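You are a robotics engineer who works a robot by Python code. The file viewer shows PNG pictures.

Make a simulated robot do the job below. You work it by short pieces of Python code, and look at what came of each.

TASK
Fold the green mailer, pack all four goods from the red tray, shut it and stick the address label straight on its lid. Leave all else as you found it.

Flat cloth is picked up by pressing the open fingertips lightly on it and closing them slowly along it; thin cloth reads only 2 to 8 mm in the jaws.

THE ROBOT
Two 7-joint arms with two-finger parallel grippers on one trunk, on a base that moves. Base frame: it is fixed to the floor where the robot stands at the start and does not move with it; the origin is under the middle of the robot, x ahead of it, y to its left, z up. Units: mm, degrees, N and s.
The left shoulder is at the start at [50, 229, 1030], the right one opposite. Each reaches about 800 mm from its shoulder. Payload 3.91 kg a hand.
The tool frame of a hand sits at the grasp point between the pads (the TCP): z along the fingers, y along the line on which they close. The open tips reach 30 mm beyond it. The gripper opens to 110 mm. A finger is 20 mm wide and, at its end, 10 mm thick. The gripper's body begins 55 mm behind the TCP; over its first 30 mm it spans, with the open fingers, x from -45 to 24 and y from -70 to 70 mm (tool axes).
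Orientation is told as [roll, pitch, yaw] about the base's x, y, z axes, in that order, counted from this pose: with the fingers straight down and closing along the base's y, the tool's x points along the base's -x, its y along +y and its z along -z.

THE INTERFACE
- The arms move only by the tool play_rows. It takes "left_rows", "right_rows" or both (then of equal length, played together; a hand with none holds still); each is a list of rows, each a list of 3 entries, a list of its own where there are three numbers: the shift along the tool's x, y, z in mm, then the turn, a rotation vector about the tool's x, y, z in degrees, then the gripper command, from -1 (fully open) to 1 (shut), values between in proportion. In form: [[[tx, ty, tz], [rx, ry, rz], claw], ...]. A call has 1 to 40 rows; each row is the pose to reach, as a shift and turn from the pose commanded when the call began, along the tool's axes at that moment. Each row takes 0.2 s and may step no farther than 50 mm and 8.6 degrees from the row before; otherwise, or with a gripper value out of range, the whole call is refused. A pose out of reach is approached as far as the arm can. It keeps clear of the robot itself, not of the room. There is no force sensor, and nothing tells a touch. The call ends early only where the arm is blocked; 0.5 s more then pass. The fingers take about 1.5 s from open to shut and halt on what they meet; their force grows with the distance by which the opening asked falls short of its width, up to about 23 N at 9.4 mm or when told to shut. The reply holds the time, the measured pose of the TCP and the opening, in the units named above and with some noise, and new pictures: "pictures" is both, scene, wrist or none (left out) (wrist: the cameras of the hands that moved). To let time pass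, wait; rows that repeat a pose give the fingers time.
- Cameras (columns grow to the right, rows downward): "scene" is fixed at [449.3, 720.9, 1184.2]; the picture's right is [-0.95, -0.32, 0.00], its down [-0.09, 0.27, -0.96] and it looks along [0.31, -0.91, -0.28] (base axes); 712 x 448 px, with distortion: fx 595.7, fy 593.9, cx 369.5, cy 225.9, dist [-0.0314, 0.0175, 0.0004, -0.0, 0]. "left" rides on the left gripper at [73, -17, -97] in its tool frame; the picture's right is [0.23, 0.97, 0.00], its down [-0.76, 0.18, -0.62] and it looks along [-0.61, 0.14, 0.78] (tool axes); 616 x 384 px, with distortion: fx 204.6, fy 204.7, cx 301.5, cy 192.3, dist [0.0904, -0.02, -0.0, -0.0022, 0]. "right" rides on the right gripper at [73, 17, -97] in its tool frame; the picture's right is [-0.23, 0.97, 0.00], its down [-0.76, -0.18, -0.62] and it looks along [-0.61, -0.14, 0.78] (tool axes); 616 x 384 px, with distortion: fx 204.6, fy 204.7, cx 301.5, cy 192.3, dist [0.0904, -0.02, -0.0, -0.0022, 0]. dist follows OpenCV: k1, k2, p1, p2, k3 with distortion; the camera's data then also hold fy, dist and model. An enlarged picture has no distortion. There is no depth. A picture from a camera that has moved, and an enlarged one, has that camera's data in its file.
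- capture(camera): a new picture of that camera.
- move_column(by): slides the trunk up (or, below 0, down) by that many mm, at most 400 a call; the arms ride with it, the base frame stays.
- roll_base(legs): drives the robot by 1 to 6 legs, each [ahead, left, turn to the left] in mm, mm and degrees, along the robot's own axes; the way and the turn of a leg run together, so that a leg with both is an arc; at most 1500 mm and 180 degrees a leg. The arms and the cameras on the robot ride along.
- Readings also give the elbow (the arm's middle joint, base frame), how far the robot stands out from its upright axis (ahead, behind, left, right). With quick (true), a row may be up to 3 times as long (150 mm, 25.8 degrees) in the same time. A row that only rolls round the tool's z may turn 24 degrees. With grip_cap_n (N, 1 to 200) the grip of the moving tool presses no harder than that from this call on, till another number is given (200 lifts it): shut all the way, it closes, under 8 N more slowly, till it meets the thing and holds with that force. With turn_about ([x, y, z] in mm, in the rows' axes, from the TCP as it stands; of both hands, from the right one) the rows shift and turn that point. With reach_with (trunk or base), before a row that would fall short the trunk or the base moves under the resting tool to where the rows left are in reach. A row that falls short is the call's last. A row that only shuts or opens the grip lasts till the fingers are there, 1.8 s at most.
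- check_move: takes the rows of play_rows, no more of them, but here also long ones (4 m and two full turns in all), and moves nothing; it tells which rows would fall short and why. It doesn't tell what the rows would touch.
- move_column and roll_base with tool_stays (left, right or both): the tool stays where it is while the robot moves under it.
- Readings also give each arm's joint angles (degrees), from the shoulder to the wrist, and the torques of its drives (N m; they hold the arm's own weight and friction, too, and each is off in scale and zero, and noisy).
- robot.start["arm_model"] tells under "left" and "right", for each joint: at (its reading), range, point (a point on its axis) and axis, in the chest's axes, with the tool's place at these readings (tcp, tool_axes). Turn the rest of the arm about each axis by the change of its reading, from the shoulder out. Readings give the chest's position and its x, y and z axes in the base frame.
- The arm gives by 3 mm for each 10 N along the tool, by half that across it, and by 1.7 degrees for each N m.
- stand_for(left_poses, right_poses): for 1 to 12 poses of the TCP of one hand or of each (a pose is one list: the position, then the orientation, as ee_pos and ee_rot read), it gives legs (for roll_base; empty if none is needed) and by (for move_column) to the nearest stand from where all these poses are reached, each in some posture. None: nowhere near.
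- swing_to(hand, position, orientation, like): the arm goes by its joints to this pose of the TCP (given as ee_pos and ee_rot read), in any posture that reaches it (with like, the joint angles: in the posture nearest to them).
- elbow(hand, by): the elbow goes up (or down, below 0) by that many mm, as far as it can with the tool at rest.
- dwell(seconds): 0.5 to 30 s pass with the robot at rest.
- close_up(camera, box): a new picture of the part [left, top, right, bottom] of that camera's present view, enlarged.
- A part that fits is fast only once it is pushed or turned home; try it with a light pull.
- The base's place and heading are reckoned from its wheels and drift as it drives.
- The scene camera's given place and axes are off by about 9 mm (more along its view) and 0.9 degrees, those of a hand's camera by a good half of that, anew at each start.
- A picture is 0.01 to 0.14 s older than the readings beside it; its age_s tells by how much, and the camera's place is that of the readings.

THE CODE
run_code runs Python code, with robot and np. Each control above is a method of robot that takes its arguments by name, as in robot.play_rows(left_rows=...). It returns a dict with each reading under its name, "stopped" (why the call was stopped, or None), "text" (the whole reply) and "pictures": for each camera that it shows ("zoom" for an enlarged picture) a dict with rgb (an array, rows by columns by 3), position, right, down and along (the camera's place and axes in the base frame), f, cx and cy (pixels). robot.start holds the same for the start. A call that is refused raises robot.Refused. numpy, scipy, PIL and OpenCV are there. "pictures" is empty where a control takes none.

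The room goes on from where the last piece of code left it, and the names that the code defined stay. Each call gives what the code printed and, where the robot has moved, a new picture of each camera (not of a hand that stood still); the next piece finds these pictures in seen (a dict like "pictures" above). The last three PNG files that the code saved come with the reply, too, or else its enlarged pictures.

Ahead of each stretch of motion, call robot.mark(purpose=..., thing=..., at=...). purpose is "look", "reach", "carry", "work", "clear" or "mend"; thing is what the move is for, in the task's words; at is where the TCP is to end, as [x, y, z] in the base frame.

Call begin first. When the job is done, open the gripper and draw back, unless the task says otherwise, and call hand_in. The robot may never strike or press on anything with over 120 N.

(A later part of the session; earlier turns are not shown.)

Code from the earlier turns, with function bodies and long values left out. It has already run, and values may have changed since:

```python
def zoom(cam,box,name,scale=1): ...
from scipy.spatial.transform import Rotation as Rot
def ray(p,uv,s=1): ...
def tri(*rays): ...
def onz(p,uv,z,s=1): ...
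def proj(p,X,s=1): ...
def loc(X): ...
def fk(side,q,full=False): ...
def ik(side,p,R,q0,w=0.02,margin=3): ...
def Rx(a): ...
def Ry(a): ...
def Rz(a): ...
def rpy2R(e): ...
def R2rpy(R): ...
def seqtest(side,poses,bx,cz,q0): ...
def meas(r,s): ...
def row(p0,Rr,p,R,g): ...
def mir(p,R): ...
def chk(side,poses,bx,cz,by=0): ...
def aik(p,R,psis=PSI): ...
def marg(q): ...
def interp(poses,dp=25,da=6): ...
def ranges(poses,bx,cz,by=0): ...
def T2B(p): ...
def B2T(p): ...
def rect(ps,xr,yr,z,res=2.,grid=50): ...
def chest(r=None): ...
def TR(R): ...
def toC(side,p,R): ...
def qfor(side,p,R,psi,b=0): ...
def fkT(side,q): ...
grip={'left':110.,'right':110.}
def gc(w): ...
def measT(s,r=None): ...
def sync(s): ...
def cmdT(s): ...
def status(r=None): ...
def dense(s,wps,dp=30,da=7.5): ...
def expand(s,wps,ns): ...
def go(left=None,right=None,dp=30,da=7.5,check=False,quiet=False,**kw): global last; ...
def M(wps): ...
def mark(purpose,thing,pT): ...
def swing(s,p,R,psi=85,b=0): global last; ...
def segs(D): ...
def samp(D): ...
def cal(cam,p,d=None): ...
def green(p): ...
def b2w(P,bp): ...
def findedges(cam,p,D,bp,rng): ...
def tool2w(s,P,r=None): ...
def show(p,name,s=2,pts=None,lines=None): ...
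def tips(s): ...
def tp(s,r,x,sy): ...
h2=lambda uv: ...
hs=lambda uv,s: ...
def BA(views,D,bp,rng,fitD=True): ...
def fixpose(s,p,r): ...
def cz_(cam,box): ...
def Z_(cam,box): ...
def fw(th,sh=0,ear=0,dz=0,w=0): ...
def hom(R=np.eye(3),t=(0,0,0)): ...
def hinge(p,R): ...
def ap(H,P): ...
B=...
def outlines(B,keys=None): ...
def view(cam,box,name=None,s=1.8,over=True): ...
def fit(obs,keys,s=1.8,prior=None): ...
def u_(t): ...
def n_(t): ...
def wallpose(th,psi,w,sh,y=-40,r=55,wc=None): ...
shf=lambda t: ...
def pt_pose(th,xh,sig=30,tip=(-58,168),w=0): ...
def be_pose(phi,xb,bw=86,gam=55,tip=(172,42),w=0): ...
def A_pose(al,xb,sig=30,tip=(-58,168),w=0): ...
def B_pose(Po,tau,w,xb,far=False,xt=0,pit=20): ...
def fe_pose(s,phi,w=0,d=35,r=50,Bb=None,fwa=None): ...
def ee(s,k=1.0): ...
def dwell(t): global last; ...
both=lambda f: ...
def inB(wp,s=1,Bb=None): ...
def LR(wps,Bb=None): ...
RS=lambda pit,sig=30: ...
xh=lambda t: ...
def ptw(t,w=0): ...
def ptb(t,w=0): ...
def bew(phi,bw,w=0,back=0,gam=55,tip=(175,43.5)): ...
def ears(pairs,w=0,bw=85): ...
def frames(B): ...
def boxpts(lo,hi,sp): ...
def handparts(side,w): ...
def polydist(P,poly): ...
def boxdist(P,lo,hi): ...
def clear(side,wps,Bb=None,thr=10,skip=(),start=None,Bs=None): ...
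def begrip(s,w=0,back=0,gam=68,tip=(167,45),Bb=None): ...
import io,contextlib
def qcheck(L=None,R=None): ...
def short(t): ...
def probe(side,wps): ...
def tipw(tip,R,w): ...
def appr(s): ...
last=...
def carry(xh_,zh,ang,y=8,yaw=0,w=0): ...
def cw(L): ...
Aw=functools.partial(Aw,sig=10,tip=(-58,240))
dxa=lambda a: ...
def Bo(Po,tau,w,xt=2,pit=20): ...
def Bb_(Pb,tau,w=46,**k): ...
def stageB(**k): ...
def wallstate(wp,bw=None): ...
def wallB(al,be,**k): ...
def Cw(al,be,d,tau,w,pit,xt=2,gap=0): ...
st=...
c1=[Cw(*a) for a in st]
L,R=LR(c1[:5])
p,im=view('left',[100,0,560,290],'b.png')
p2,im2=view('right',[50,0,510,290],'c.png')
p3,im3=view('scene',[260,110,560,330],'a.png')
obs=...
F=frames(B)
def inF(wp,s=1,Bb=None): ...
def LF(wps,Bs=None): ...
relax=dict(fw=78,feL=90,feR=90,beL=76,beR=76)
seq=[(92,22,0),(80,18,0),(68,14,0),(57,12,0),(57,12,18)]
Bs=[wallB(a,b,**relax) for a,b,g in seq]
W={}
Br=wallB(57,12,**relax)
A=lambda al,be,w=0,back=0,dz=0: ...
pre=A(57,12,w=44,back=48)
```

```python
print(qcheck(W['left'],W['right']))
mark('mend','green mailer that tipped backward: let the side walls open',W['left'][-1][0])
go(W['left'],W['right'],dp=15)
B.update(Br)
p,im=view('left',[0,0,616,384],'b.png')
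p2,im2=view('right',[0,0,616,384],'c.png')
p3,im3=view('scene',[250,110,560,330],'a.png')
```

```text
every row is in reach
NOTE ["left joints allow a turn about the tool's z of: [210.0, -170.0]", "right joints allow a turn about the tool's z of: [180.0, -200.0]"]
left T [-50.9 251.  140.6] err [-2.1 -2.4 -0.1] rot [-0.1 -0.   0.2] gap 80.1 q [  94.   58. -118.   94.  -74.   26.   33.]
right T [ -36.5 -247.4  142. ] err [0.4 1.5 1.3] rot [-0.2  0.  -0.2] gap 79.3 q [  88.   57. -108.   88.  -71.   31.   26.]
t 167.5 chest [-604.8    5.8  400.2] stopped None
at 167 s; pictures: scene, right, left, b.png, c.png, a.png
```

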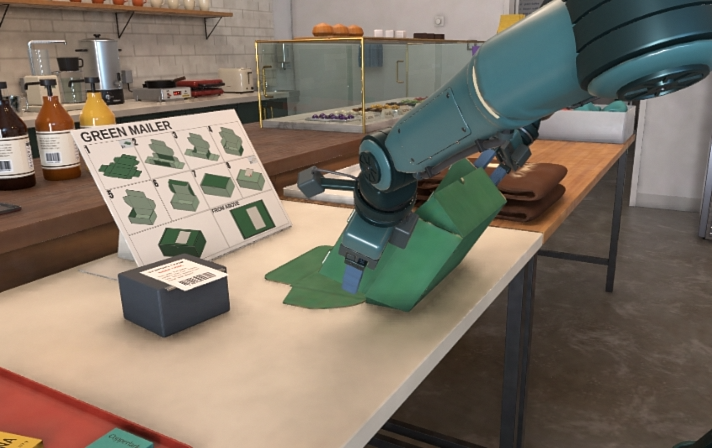

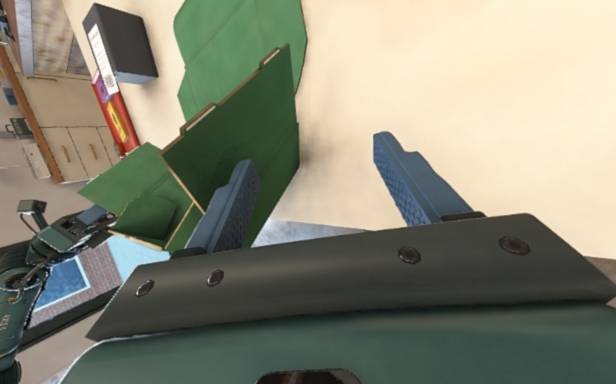

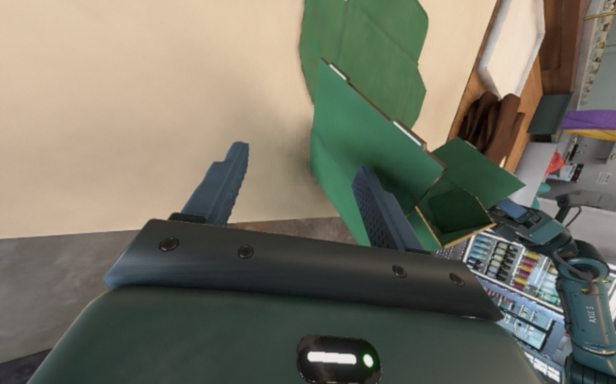

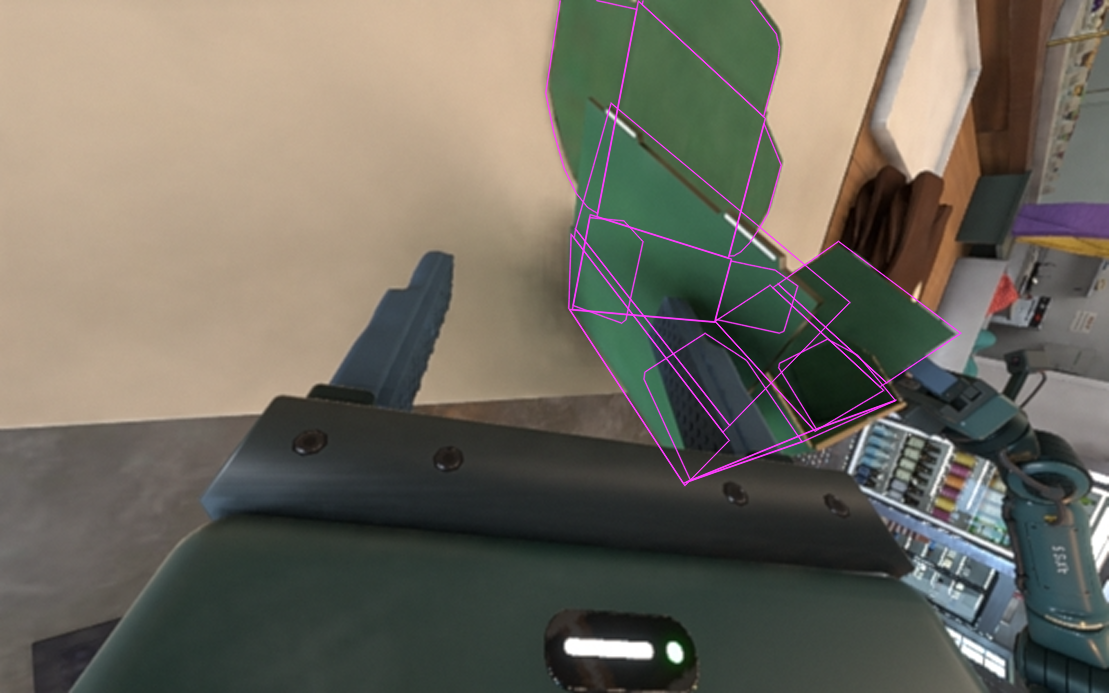

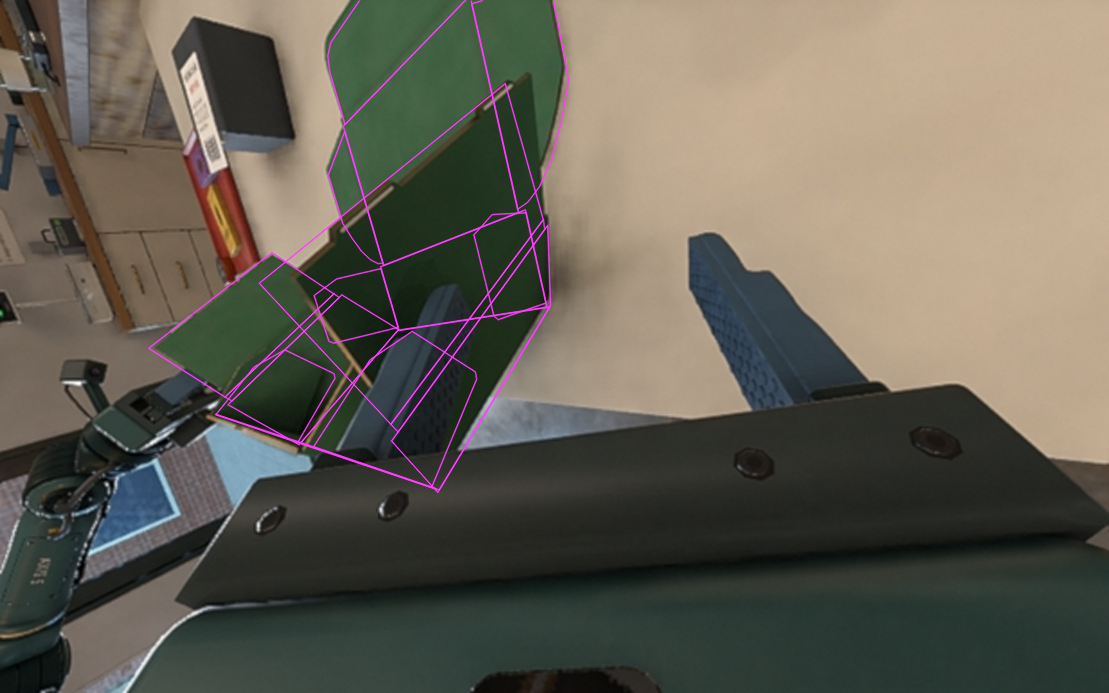

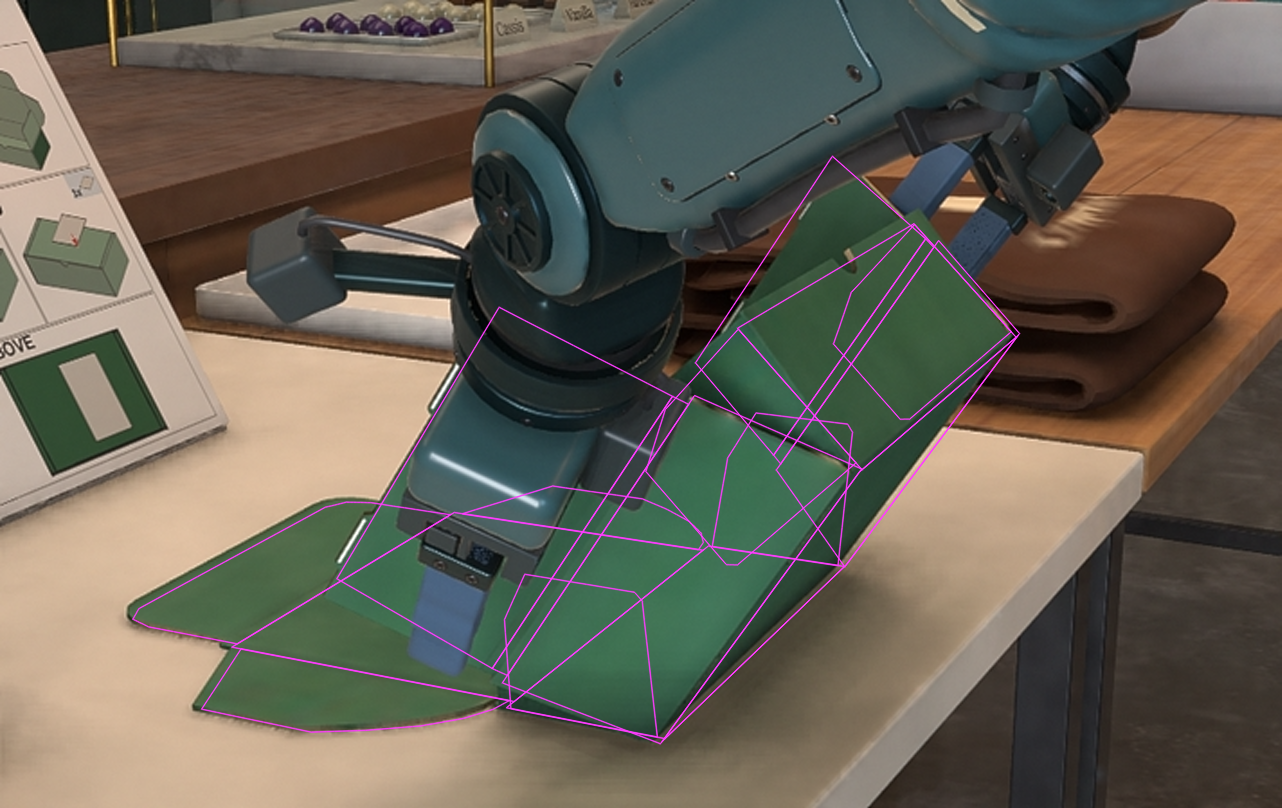

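```python
obs=[(p,'s2L',(70.9,275.5,0),(588,99)),(p,'s2L',(-70.9,275.5,1.5),(821,303)),(p,'s2R',(70.9,-275.5,1.5),(832,244)),(p,'s2R',(-70.9,-275.5,1.5),(947,335)),(p,'fw',(-149.8,-117,1.5),(905,406)),(p,'fw',(-149.8,117,1.5),(813,448)),(p,'wR',(271.3,-175.5,1.5),(779,160)),(p,'oL',(78,120,0),(570,308)),
 (p2,'s2R',(70.9,-275.5,0),(530,74)),(p2,'s2R',(-70.9,-275.5,1.5),(296,276)),(p2,'oR',(78,-120,0),(549,303)),(p2,'s2L',(70.9,275.5,1.5),(274,256)),(p2,'s2L',(-70.9,275.5,1.5),(159,347)),(p2,'wL',(271.3,175.5,1.5),(328,170)),(p2,'fw',(-149.8,117,1.5),(207,419)),(p2,'fw',(-149.8,-117,1.5),(300,452)),
 (p3,'oL',(78,120,0),(654,738)),(p3,'oL',(-78,120,0),(848,465)),(p3,'oL',(78,195,0),(498,684)),(p3,'oL',(-78,195,0),(690,400)),(p3,'s2L',(70.9,275.5,0),(327,595)),(p3,'floor',(-76.5,-120,0),(1012,331)),(p3,'fw',(-149.8,117,1.5),(745,312)),(p3,'fw',(-149.8,-117,1.5),(920,210)),(p3,'lid',(300,109.5,1.5),(224,645)),(p3,'wL',(271.3,175.5,1.5),(194,707))]
B['s1L']=B['s1R']=2
fit(obs,['x','y','z','yaw','pitch','oL','oR','s2L','s2R','fw','bw'])
show(p3,'a.png',1.8,lines=outlines(B));show(p,'b.png',1.8,lines=outlines(B));
```

```text
{'x': -120.4, 'y': -4.2, 'z': -1.0, 'yaw': 2.4, 'pitch': 57.9, 'oL': 55.3, 'oR': 42.7, 's2L': 2.7, 's2R': 31.6, 'fw': 70.1, 'bw': 57.7} res mm [-1.9  0.4 -0.5 -1.   0.8  0.4  5.  -1.9 -1.1 -3.1  1.8  1.3  3.3  0.4 -0.5 -3.8  1.6  4.7  1.3  1.9  3.8 -3.6  0.4 -1.3 -5.8  1.7  1.2  1.2  1.   0.8  0.7  1.9 -0.
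  2.4  2.   1.4 -0.7  1.3 -1.1 -0.2 -0.4  2.5 -1.4  2.5  0.5  0.1 -0.7  0.2  1.   1.3  1.   1.1]
at 167 s; pictures: a.png, b.png
```

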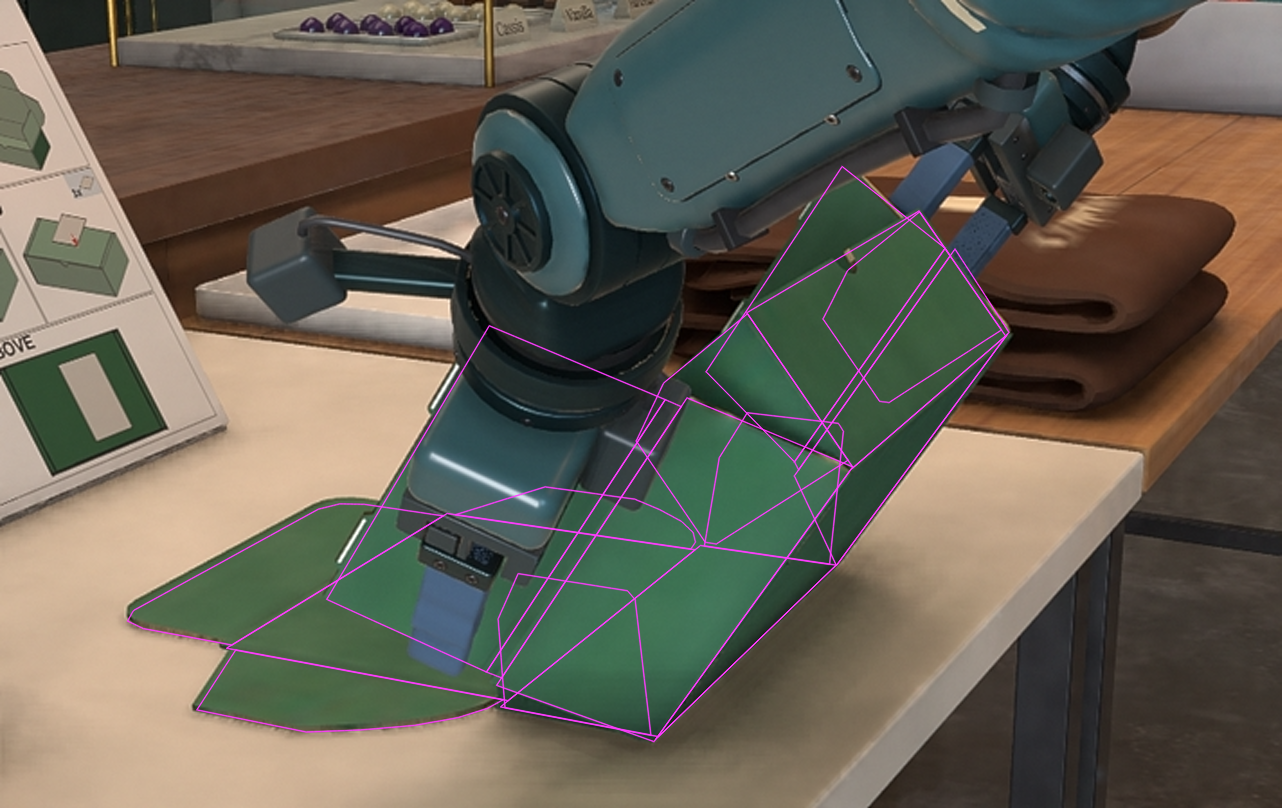

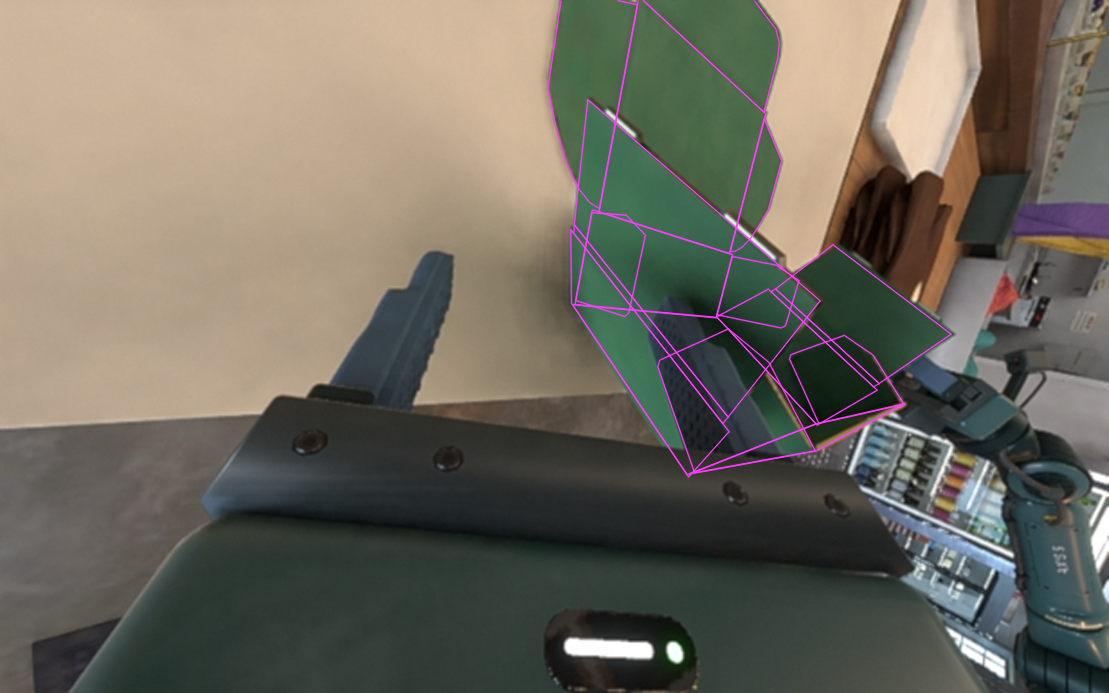

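```python
B.update(s2R=2.5,s2L=2.5,z=0)
fit(obs,['x','y','yaw','pitch','oL','oR','fw','bw'])
B.update(oL=55.3,oR=55.3)
show(p2,'c.png',1.8,lines=outlines(B))
Bt=dict(B)
# transit to the pinch
g0=A(55.3,4.5,w=44);pre=A(55.3,4.5,w=44,back=42)
def mid(w1,w2,u,dp=(0,0,0),w=None):
    rv=Rot.from_matrix(w2[1]@w1[1].T).as_rotvec()
    return (w1[0]+(w2[0]-w1[0])*u+np.array(dp,float),Rot.from_rotvec(rv*u).as_matrix()@w1[1],w or w2[2])
W={}
for s_,sg in(('left',1),('right',-1)):
    c=cmdT(s_)+(80,);P=inF(pre,sg)
    W[s_]=[mid(c,P,0.55,(-4,sg*30,14),44),mid(c,P,0.85,(0,sg*18,12),44),P,inF(g0,sg)]
    for w in W[s_]: print(s_,w[0].round(0))
    clear(s_,W[s_],thr=18)
with contextlib.redirect_stdout(io.StringIO()) as f: t=go(W['left'],W['right'],dp=20,da=5,check=True)
print(f.getvalue()[:600])
qs=[(55.3,4.5),(52,25),(47,47),(41,68),(34,88),(27,106),(20,120)]
back=[(30,104),(42,86),(53,70)]
Bs=[wallB(*q) for q in qs+back]
pitches=np.linspace(Bt['pitch'],0,7)[1:]
Br_=[wallB(53,70,pitch=a,x=Bt['x']+(-8-Bt['x'])*u,y=Bt['y']+(4-Bt['y'])*u,yaw=Bt['yaw']*(1-u),z=2*(0<u<0.99),bw=60) for a,u in zip(pitches,np.linspace(0,1,7)[1:])]
L,R=LF([A(*q,w=0) for q in qs+back]+[A(53,70,w=0)]*6,Bs+Br_)
ranges([(str(i),w[0],w[1]) for i,w in enumerate(L)],-604,399,5)
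for w in L: print(w[0].round(0),np.round(qfor('left',w[0],w[1],85,1)))
```

```text
{'x': -122.0, 'y': -1.4, 'yaw': 2.2, 'pitch': 58.0, 'oL': 55.4, 'oR': 54.2, 'fw': 71.2, 'bw': 57.7} res mm [-3.  -0.1 -0.  -0.7  5.8  2.2 10.1 -1.1 -1.5 -2.1  1.2  1.6  2.5  2.5 -2.  -2.7  5.9  1.2  1.   0.9  1.6 -1.3 -1.2 -0.  -8.   2.5 -0.2  3.2 -0.3  0.2 -0.6  2.1 -0.
  2.6  1.8  1.1 -1.   1.4 -1.6 -0.6 -1.1  2.4 -0.4  2.1 -0.9  0.4 -1.1  0.5  0.9  1.5  0.7  1.3]
left [-56. 253. 203.]
left [-54. 224. 227.]
left [-55. 197. 228.]
left [-41. 193. 189.]
left clear: {('f+', 's2L'): (7.0, 1.36)}
right [ -43. -249.  203.]
right [ -40. -220.  227.]
right [ -40. -194.  228.]
right [ -26. -189.  189.]
right clear: {('f-', 's2R'): (9.3, 1.45)}
check 11 every row is in reach

      0  |........+++++++++++++++#########################+++.......... |........++........+++++#########################+++..........
      1  |............++++++++++++++#######################+++......... |.........+++........++++++#######################+++.........
      2  |..........++......++++++++++######################++......... |..........++++........++++++######################++.........
      3  |...........++++++.....+++++++#####################+++........ |...........++++........++++++#####################+++........
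      4  |............+++++++........++++###################++++....... |............++++........+++++++###################++++.......
      5  |............+++++++++.+++.....++++#################+++....... |............+++++........+++++++###################+++.......
      6  |.............++++++++++++++.....+++++##############+++....... |.............+++++........++++++###################+++.......
      7  |............+++++++++++++.....+++++################+++....... |............++++++........++++++###################+++.......
      8  |............+++++++++++......++++##################+++....... |............+++++........++++++####################+++.......
      9  |.............+++++++++.....++++####################+++....... |.............++++........++++++####################+++.......
     10  |.............++++++++.....++++#####################+++....... |.............+++++.........+++#####################+++.......
     11  |.............+++##+++.....+++######################+++....... |.............++++++...........+++##################+++.......
     12  |............++++#+++.....+++######################++++....... |............+++++++++..............+++++##########++++.......
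     13  |............+++++++.....+++#######################+++........ |............+++####+++++++..................+++++++++........
     14  |...........+++++.....+++#########################+++......... |...........+++###############++++++..........................
     15  |..........++....+++#############################++++......... |..........++++#########################++++..................
[-41. 193. 189.] [  80.   43.  -82.   93. -109.   74.   82.]
[-38. 182. 190.] [  80.   39.  -81.   90. -111.   79.   66.]
[-40. 172. 189.] [  79.   35.  -80.   90. -114.   84.   52.]
[-46. 164. 185.] [  78.   33.  -79.   91. -119.   88.   41.]
[-56. 159. 178.] [  76.   32.  -79.   93. -123.   91.   31.]
[-68. 156. 171.] [  74.   32.  -79.   96. -127.   94.   23.]
[-78. 155. 165.] [  72.   32.  -79.   99. -130.   95.   19.]
[-65. 153. 173.] [  74.   31.  -78.   96. -127.   94.   22.]
[-51. 148. 181.] [  76.   30.  -78.   92. -125.   93.   26.]
[-41. 141. 188.] [  77.   28.  -78.   88. -123.   92.   29.]
[-52. 140. 189.] [  74.   31.  -78.   98. -133.   91.   35.]
[-63. 140. 183.] [  70.   34.  -79.  106. -146.   90.   41.]
[-73. 140. 171.] [  65.   35.  -81.  112. -161.   88.   47.]
[-80. 141. 155.] [  59.   36.  -84.  114. -177.   86.   52.]
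[-84. 142. 135.] [ 54.  37. -87. 112. 167.  84.  59.]
[-84. 143. 109.] [ 48.  35. -89. 106. 150.  81.  67.]
at 167 s; pictures: scene, c.png
```

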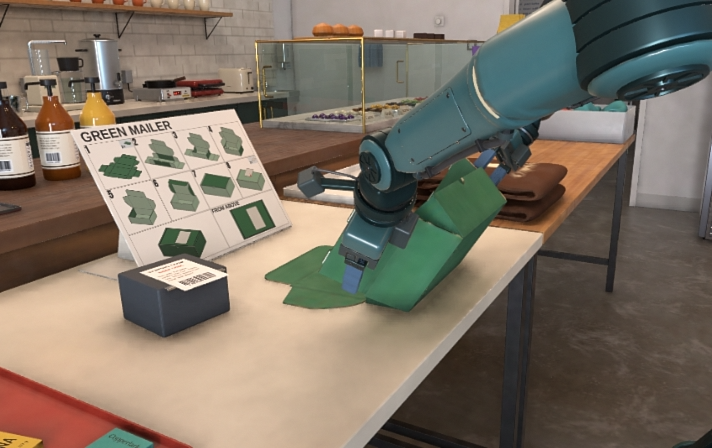

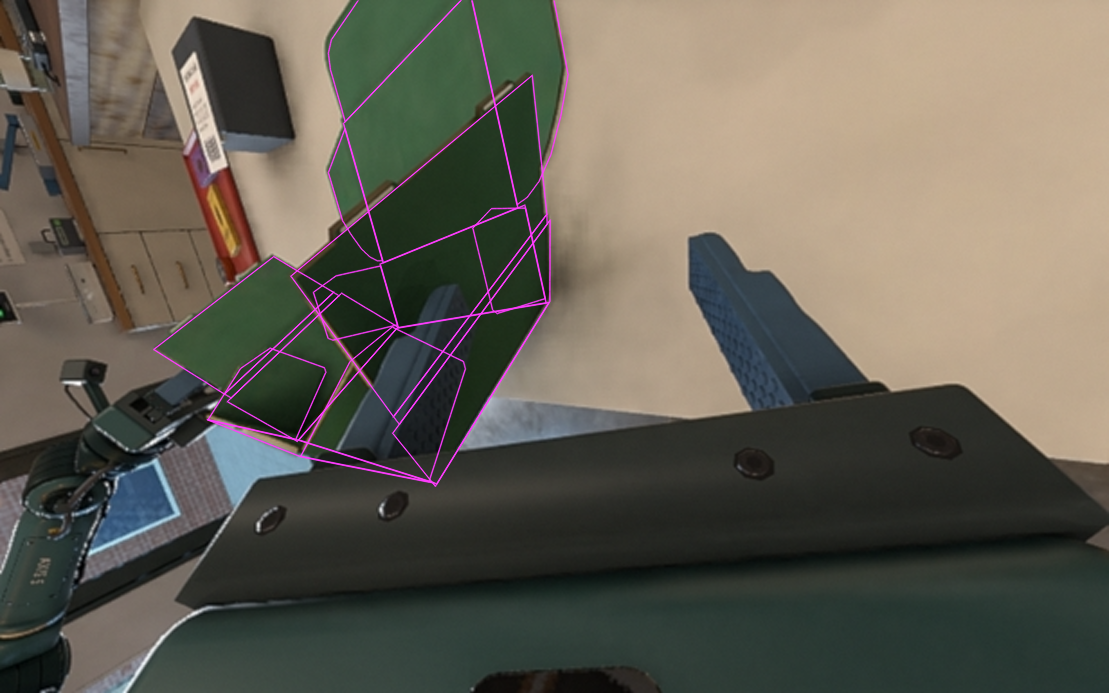

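```python
def simswing(s_,tgt,psi,b,q0=None,n=12,pr=True,w=None,Bb=None,thr=25):
    q0=np.array(last[s_+'_joint angles']) if q0 is None else q0
    q1=qfor(s_,tgt[0],tgt[1],psi,b);wps=[]
    for u in np.linspace(0,1,n+1)[1:]:
        P,R,pts=fkT(s_,q0+(q1-q0)*u);wps.append((P,R,w or grip[s_]))
        if pr: print('%.2f'%u,P.round(0),R[:,2].round(2))
    P,R,_=fkT(s_,q0)
    clear(s_,wps,thr=thr,start=(P,R,w or grip[s_]),Bb=Bb);return wps
pre2=A(55.3,4.5,w=44,back=60)
for psi in (85,110):
    simswing('left',inF(pre2,1),psi,0,pr=psi==85)
```

```text
0.08 [-30. 218. 182.] [ 0.6 -0.6 -0.6]
0.17 [ -9. 197. 224.] [ 0.6 -0.6 -0.4]
0.25 [ 12. 189. 263.] [ 0.7 -0.6 -0.3]
0.33 [ 32. 192. 294.] [ 0.8 -0.5 -0.2]
0.42 [ 47. 203. 313.] [ 0.9 -0.4 -0.1]
0.50 [ 57. 216. 321.] [ 0.9 -0.3 -0.2]
0.58 [ 60. 228. 317.] [ 0.9 -0.2 -0.2]
0.67 [ 54. 235. 304.] [ 0.9 -0.1 -0.4]
0.75 [ 39. 236. 286.] [ 0.8 -0.  -0.5]
0.83 [ 14. 229. 267.] [ 0.7 -0.  -0.7]
0.92 [-20. 216. 252.] [ 0.6 -0.1 -0.8]
1.00 [-61. 199. 245.] [ 0.3 -0.1 -0.9]
left clear: {('f+', 's2L'): (0.0, 0.19), ('f-', 's2L'): (0.2, 1.67)}
left clear: {('f+', 's2L'): (0.0, 0.21), ('f-', 's2L'): (0.0, 2.0)}
at 167 s; pictures: none, as the robot has not moved
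```

```python
def seqfor(sig,tip,rel=(45,60)):
    A_=lambda al,be,w=0,back=0: Aw(al,be,w=w,back=back,sig=sig,tip=tip)
    qs=[(55.3,4.5),(38,68),(16,116)]
    us=np.array([0,.33,.66,1])
    Bs=[wallB(*q) for q in qs]+[wallB(*rel,pitch=Bt['pitch']*(1-u),x=Bt['x']+(-8-Bt['x'])*u,y=Bt['y']+(4-Bt['y'])*u,yaw=Bt['yaw']*(1-u)) for u in us]
    ws=[A_(*q) for q in qs]+[A_(*rel)]*4
    return [inF(A_(55.3,4.5,back=45))]+[inF(w,1,b) for w,b in zip(ws,Bs)]+[inF(A_(53,66,back=35),1,Bs[-1])]
for sig,tip in((30,(-47,238)),(38,(-47,234)),(45,(-45,231))):
    for cz in (399,310):
        print('sig',sig,'cz',cz);ranges([(str(i),w[0],w[1]) for i,w in enumerate(seqfor(sig,tip))],-604,cz,5)
```

```text
sig 30 cz 399
      0  |.......................++++####################+++........... |.......................++++####################+++...........
      1  |....................+++++#######################++........... |....................+++++#######################++...........
      2  |............................++++++#################++........ |............................++++++#################++........
      3  |.................................++++###############+++...... |.................................++++###############+++......
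      4  |............................+++++##################+++....... |............................+++++##################+++.......
      5  |............++++.....+++++++++####################+++........ |............++++.........+++++####################+++........
      6  |............+++.....+++###########################+++........ |............++++++.............++++###############+++........
      7  |...........++....+++############################++++......... |...........+++###++++++++++++......................+.........
      8  |............+.....++++############################++++....... |............+++##############++++..............+++++++.......
sig 30 cz 310
      0  |..........................++++#################+++........... |..........................++++#################+++...........
      1  |........................+++++###################++........... |........................+++++###################++...........
      2  |.................................++++##############+++....... |.................................++++##############+++.......
      3  |.....................................+++#############+++..... |.....................................+++#############+++.....
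      4  |.................................++++##############+++....... |.................................++++##############+++.......
      5  |..............................++++#################+++....... |..............................++++#################+++.......
      6  |.............++++....+++++++++####################++++....... |.............+++++..........+++###################++++.......
      7  |............++.....+++###########################+++......... |............+++++++++++....................+++++++++.........
      8  |.............++++.....++++##########################++++..... |.............+++##########++++............+++++#####++++.....
sig 38 cz 399
      0  |.......................+++++####################++........... |.......................+++++####################++...........
      1  |.....................+++++######################++........... |.....................+++++######################++...........
      2  |...............................+++++###############+++....... |...............................+++++###############+++.......
      3  |...................................+++++############+++...... |...................................+++++############+++......
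      4  |..............................++++++###############+++....... |..............................++++++###############+++.......
      5  |............++.............+++++###################+++....... |............++.............+++++###################+++.......
      6  |............+++.....+++###########################+++........ |............++++++..........++++##################+++........
      7  |...........++.....+++############################+++......... |...........+++#++++++++...................++++++++++.........
      8  |............+......++++############################++++...... |............++++##########++++............++++#####++++......
sig 38 cz 310
      0  |..........................+++++################+++........... |..........................+++++################+++...........
      1  |.........................++++###################++........... |.........................++++###################++...........
      2  |...................................+++++###########+++....... |...................................+++++###########+++.......
      3  |.......................................++++#########++++..... |.......................................++++##########+++.....
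      4  |...................................+++++###########+++....... |...................................+++++###########+++.......
      5  |................................++++###############+++....... |................................++++###############+++.......
      6  |.............++++.........+++++++##################+++....... |.............+++++........+++++++##################+++.......
      7  |............+++.....+++###########################+++........ |............+++++++++...............+++++#########+++........
      8  |..............+++......+++++++++++++++++#############++++.... |..............+++#######++++..........++++###########++++....
sig 45 cz 399
      0  |.......................++++++###################++........... |.......................++++++###################++...........
      1  |.....................++++++#####################+++.......... |.....................++++++#####################+++..........
      2  |................................++++++#############+++....... |................................++++++#############+++.......
      3  |.....................................+++++##########+++...... |.....................................+++++##########+++......
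      4  |................................++++++#############+++....... |................................++++++#############+++.......
      5  |.............................+++++#################+++....... |.............................+++++#################+++.......
      6  |............+++.....+++++++++#####################+++........ |............++++++.........+++####################+++........
      7  |...........++.....+++############################+++......... |...........+++#++++++...............++++++#######+++.........
      8  |....................++++###########################++++...... |.............+++########++++..........++++#########++++......
sig 45 cz 310
      0  |...........................+++++################++........... |...........................+++++################++...........
      1  |..........................++++##################+++.......... |..........................++++##################+++..........
      2  |.....................................+++++#########+++....... |.....................................+++++#########+++.......
      3  |.........................................++++####+++++++..... |.........................................++++########+++.....
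      4  |.....................................++++++#########++....... |.....................................++++++#########++.......
      5  |.................................++++###############++....... |.................................++++###############++.......
      6  |.............+...............+++++#################+++....... |.............+...............+++++#################+++.......
      7  |............+++.....+++###########################+++........ |............+++#++++............++++##############+++........
      8  |...............+++.....+++++++++++++++++#############++++.... |...............+++###+++++.........+++++#############++++....
at 167 s; pictures: none, as the robot has not moved
```

```python
A=lambda al,be,w=0,back=0,dz=0: Aw(al,be,w=w,back=back,sig=43,tip=(-46,236),dz=dz)
g0=A(55.3,4.5,w=44);pre=A(55.3,4.5,w=44,back=56)
W={}
for s_,sg in(('left',1),('right',-1)):
    c=cmdT(s_)+(80,);P=inF(pre,sg)
    W[s_]=[mid(c,P,0.5,(-8,sg*32,16),44),mid(c,P,0.82,(0,sg*24,18),44),P,inF(g0,sg)]
    for w in W[s_]: print(s_,w[0].round(0))
    clear(s_,W[s_],thr=18)
def chk(L=None,R=None,**k):
    with contextlib.redirect_stdout(io.StringIO()) as f: t=go(L,R,check=True,**k)
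    print(f.getvalue()[:700].strip())
chk(W['left'],W['right'],dp=20,da=5)
qs=[(51,26),(45,48),(37,70),(29,90),(22,106),(16,118)]
bk=[(26,98),(36,78),(45,62)]
def rightB(rel,n=6):
    us=np.linspace(0,1,n+1)[1:]
    return [wallB(*rel,pitch=Bt['pitch']*(1-u),x=Bt['x']+(-8-Bt['x'])*u,y=Bt['y']+(4-Bt['y'])*u,yaw=Bt['yaw']*(1-u),z=2.5*(u<0.99),bw=59) for u in us]
Bs=[wallB(*q) for q in qs+bk]+rightB(bk[-1])
L,R=LF([A(*q,w=0) for q in qs+bk]+[A(*bk[-1],w=0)]*6,Bs)
clear('left',[w[:2]+(3,) for w in L],Bs=Bs,thr=20,skip=[('f+','s2L'),('f-','s2L')],start=L[0][:2]+(3,))
chk(W['left']+L,W['right']+R,dp=40,da=8)
```

```text
left [-46. 266. 205.]
left [-31. 246. 238.]
left [-27. 216. 237.]
left [-32. 196. 185.]
left clear: {('f+', 's2L'): (8.3, 0.05)}
right [ -32. -262.  205.]
right [ -15. -241.  238.]
right [ -10. -210.  237.]
right [ -17. -191.  185.]
right clear: {('f-', 's2R'): (10.4, 0.05)}
check 13 every row is in reach
left clear: {('body', 'fw'): (0.0, 6.0), ('f+', 'feL'): (6.4, 6.0), ('body', 'feL'): (11.8, 6.0), ('f+', 'fw'): (9.6, 6.0)}
check 37 every row is in reach
at 167 s; pictures: scene
```

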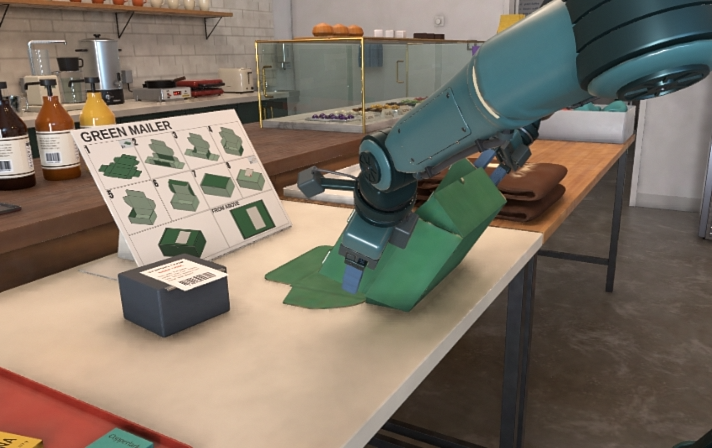

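```python
for tip in((-46,236),(-46,243)):
  for q in [(16,118),(12,112),(10,108),(6,112),(20,104),(25,100),(30,100),(35,98)]:
    w=Aw(*q,w=3,sig=43,tip=tip);print(tip,q,end=' ');clear('left',[inF(w)],Bs=[wallB(*q)],thr=20,skip=[('f+','s2L'),('f-','s2L')],start=inF(w))
```

```text
(-46, 236) (16, 118) left clear: {('f+', 'fw'): (9.6, 1.0), ('f+', 'feL'): (6.4, 1.0), ('body', 'fw'): (0.0, 1.0), ('body', 'feL'): (11.8, 1.0)}
(-46, 236) (12, 112) left clear: {('f+', 'feL'): (19.3, 1.0), ('body', 'fw'): (0.8, 1.0), ('body', 'feL'): (11.8, 1.0)}
(-46, 236) (10, 108) left clear: {('body', 'fw'): (4.3, 1.0), ('body', 'feL'): (13.2, 1.0)}
(-46, 236) (6, 112) left clear: {('body', 'fw'): (1.0, 1.0), ('body', 'feL'): (9.4, 1.0)}
(-46, 236) (20, 104) left clear: {('body', 'fw'): (5.7, 1.0), ('body', 'feL'): (18.9, 1.0)}
(-46, 236) (25, 100) left clear: {('f+', 'feL'): (19.9, 1.0), ('body', 'fw'): (8.0, 1.0)}
(-46, 236) (30, 100) left clear: {('f+', 'feL'): (14.0, 1.0), ('body', 'fw'): (5.7, 1.0)}
(-46, 236) (35, 98) left clear: {('f+', 'fw'): (19.2, 1.0), ('f+', 'feL'): (10.4, 1.0), ('body', 'fw'): (5.2, 1.0)}
(-46, 243) (16, 118) left clear: {('f+', 'fw'): (9.6, 1.0), ('f+', 'feL'): (5.2, 1.0), ('body', 'fw'): (0.0, 1.0), ('body', 'feL'): (16.5, 1.0)}
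(-46, 243) (12, 112) left clear: {('f+', 'feL'): (18.5, 1.0), ('body', 'fw'): (1.5, 1.0), ('body', 'feL'): (16.5, 1.0)}
(-46, 243) (10, 108) left clear: {('body', 'fw'): (8.2, 1.0), ('body', 'feL'): (17.7, 1.0)}
(-46, 243) (6, 112) left clear: {('body', 'fw'): (5.2, 1.0), ('body', 'feL'): (14.5, 1.0)}
(-46, 243) (20, 104) left clear: {('f+', 'feL'): (20.0, 1.0), ('body', 'fw'): (9.1, 1.0)}
(-46, 243) (25, 100) left clear: {('f+', 'feL'): (19.1, 1.0), ('body', 'fw'): (12.6, 1.0)}
(-46, 243) (30, 100) left clear: {('f+', 'feL'): (13.1, 1.0), ('body', 'fw'): (9.1, 1.0)}
(-46, 243) (35, 98) left clear: {('f+', 'feL'): (9.7, 1.0), ('body', 'fw'): (8.6, 1.0)}
at 167 s; pictures: none, as the robot has not moved
```

```python
A=lambda al,be,w=0,back=0,dz=0: Aw(al,be,w=w,back=back,sig=43,tip=(-45,241),dz=dz)
g0=A(55.3,4.5,w=40);pre=A(55.3,4.5,w=44,back=50)
W={}
for s_,sg in(('left',1),('right',-1)):
    c=cmdT(s_)+(80,);P=inF(pre,sg)
    W[s_]=[mid(c,P,0.5,(-8,sg*32,16),44),mid(c,P,0.82,(0,sg*24,18),44),P,inF(g0,sg)]
    clear(s_,W[s_],thr=18)
mark('mend','inner side walls of the tipped green mailer: pinch them',W['left'][-1][0])
go(W['left'],W['right'],dp=22,da=5)
p,im=view('left',[0,0,616,384],'b.png')
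p2,im2=view('right',[0,0,616,384],'c.png')
p3,im3=view('scene',[250,110,560,330],'a.png')
```

```text
left clear: {('f+', 's2L'): (8.3, 0.05)}
right clear: {('f-', 's2R'): (10.4, 0.05)}
NOTE ["left joints allow a turn about the tool's z of: [220.0, -130.0]", "right joints allow a turn about the tool's z of: [140.0, -210.0]"]
left T [-30.  198.7 186.8] err [-1.8 -0.   0.6] rot [-0.1  0.   0.1] gap 40.3 q [ 100.   31. -117.   62.  -50.   73.   47.]
right T [ -14.1 -195.3  187.4] err [-1.1 -1.6  1.2] rot [-0.3 -0.   0.3] gap 40.7 q [  96.   27. -111.   51.  -53.   80.   40.]
t 170.6 chest [-604.2    6.   395.9] stopped None
at 171 s; pictures: scene, right, left, b.png, c.png, a.png
```

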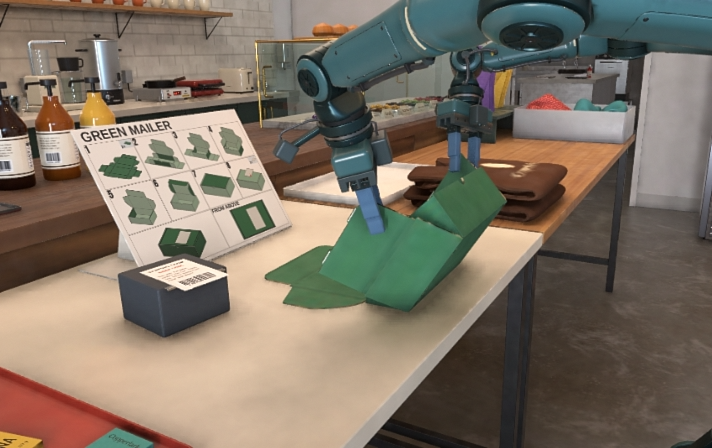

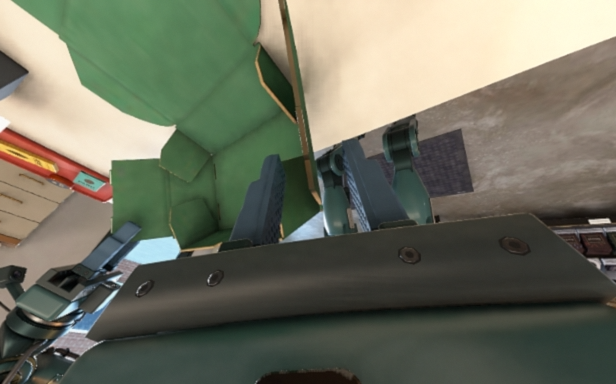

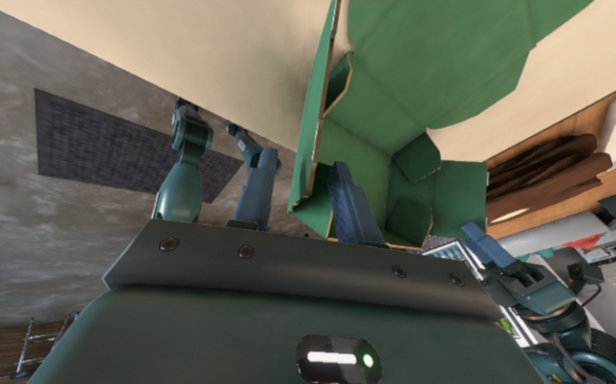

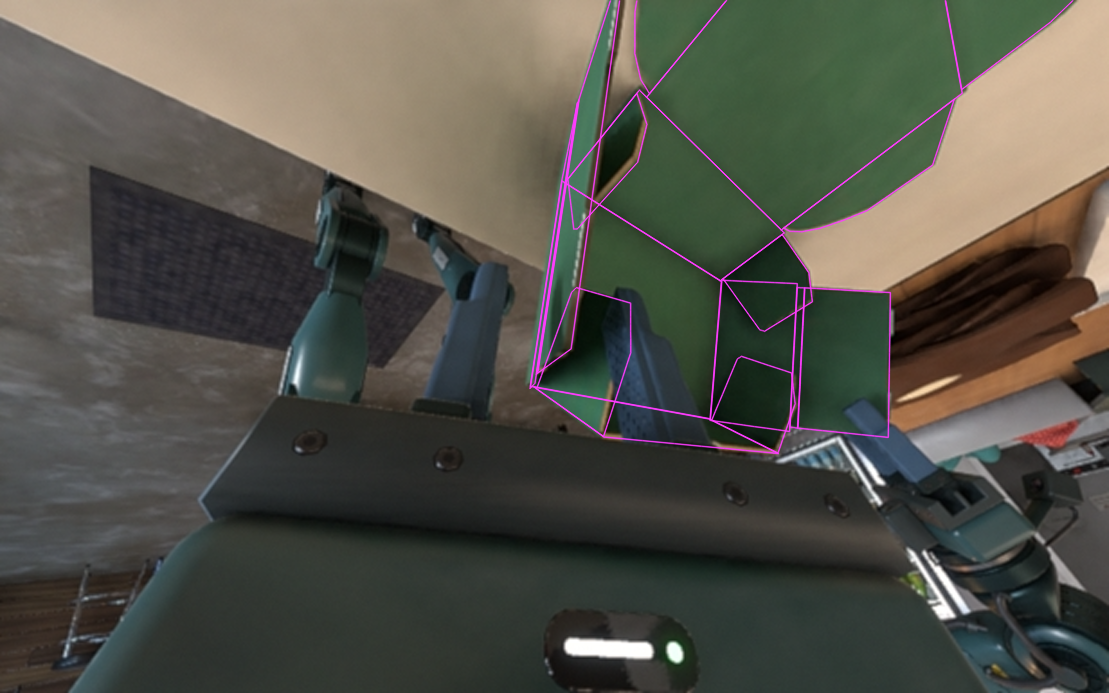

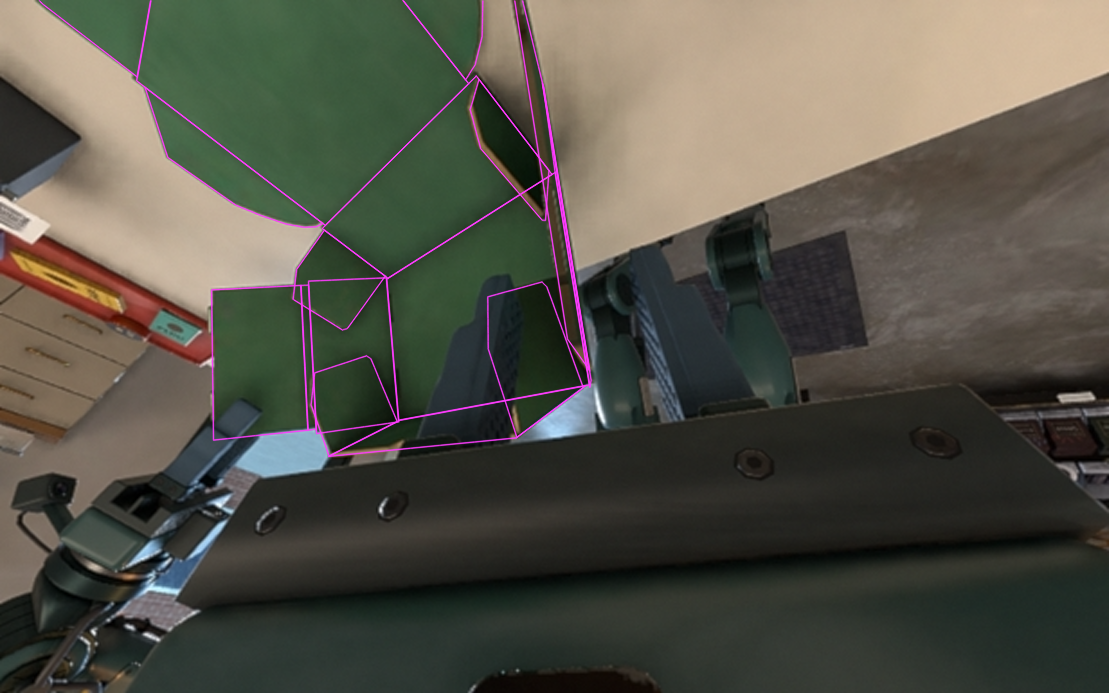

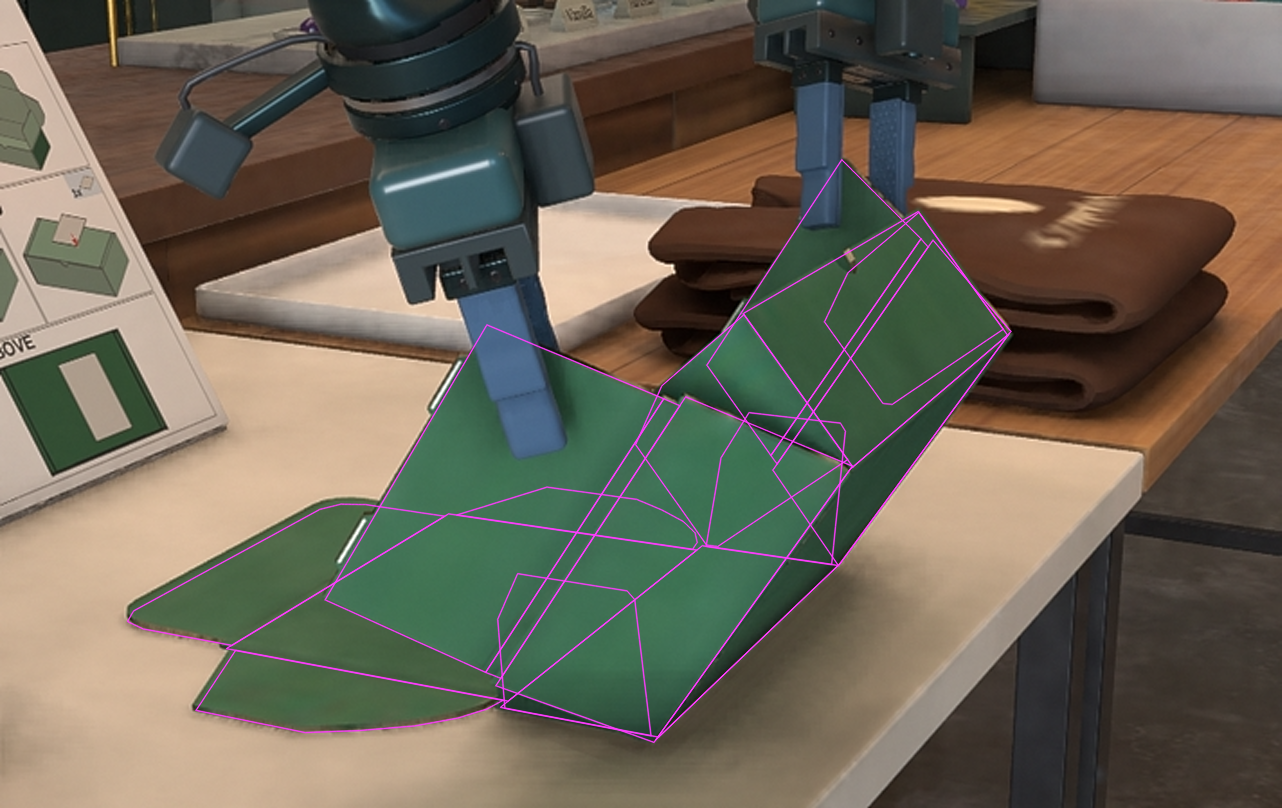

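```python
qs=[(52,24),(47,44),(41,62),(35,78),(29,92),(24,102)]
Bs=[wallB(*q) for q in qs]
L,R=LF([A(55.3,4.5,w=0)]+[A(*q,w=0) for q in qs],[B]+Bs)
chk(L[1:],R[1:],dp=15,da=6)
go(L[:1],R[:1],quiet=True)
print('gaps',last['left_finger_gap'],last['right_finger_gap'])
assert 0.8<last['left_finger_gap']<4 and 0.8<last['right_finger_gap']<4
mark('work','crease the top folds of the side walls of the green mailer',L[-1][0])
go(L[1:],R[1:],dp=15,da=6)
B.update(Bs[-1])
p,im=view('left',[0,0,616,384],'b.png')
p2,im2=view('right',[0,0,616,384],'c.png')
p3,im3=view('scene',[250,110,560,330],'a.png')
```

```text
check 13 every row is in reach
NOTE ["left joints allow a turn about the tool's z of: [220.0, -130.0]", "right joints allow a turn about the tool's z of: [140.0, -210.0]"]
gaps 2.4 2.4
NOTE ["left joints allow a turn about the tool's z of: [190.0, -150.0]", "right joints allow a turn about the tool's z of: [160.0, -180.0]"]
left T [-56.3 156.7 171.9] err [-1.2 -0.   3.5] rot [ 0.5 -0.3  0.1] gap 2.3 q [ 101.    9. -124.   63.  -76.   89.   21.]
right T [ -42.4 -155.   171.2] err [ 0.7 -1.2  2.8] rot [-0.2 -0.6  0.1] gap 2.2 q [ 100.    9. -124.   60.  -78.   88.   15.]
t 174.6 chest [-606.3    6.9  400.1] stopped None
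at 175 s; pictures: scene, right, left, b.png, c.png, a.png
```

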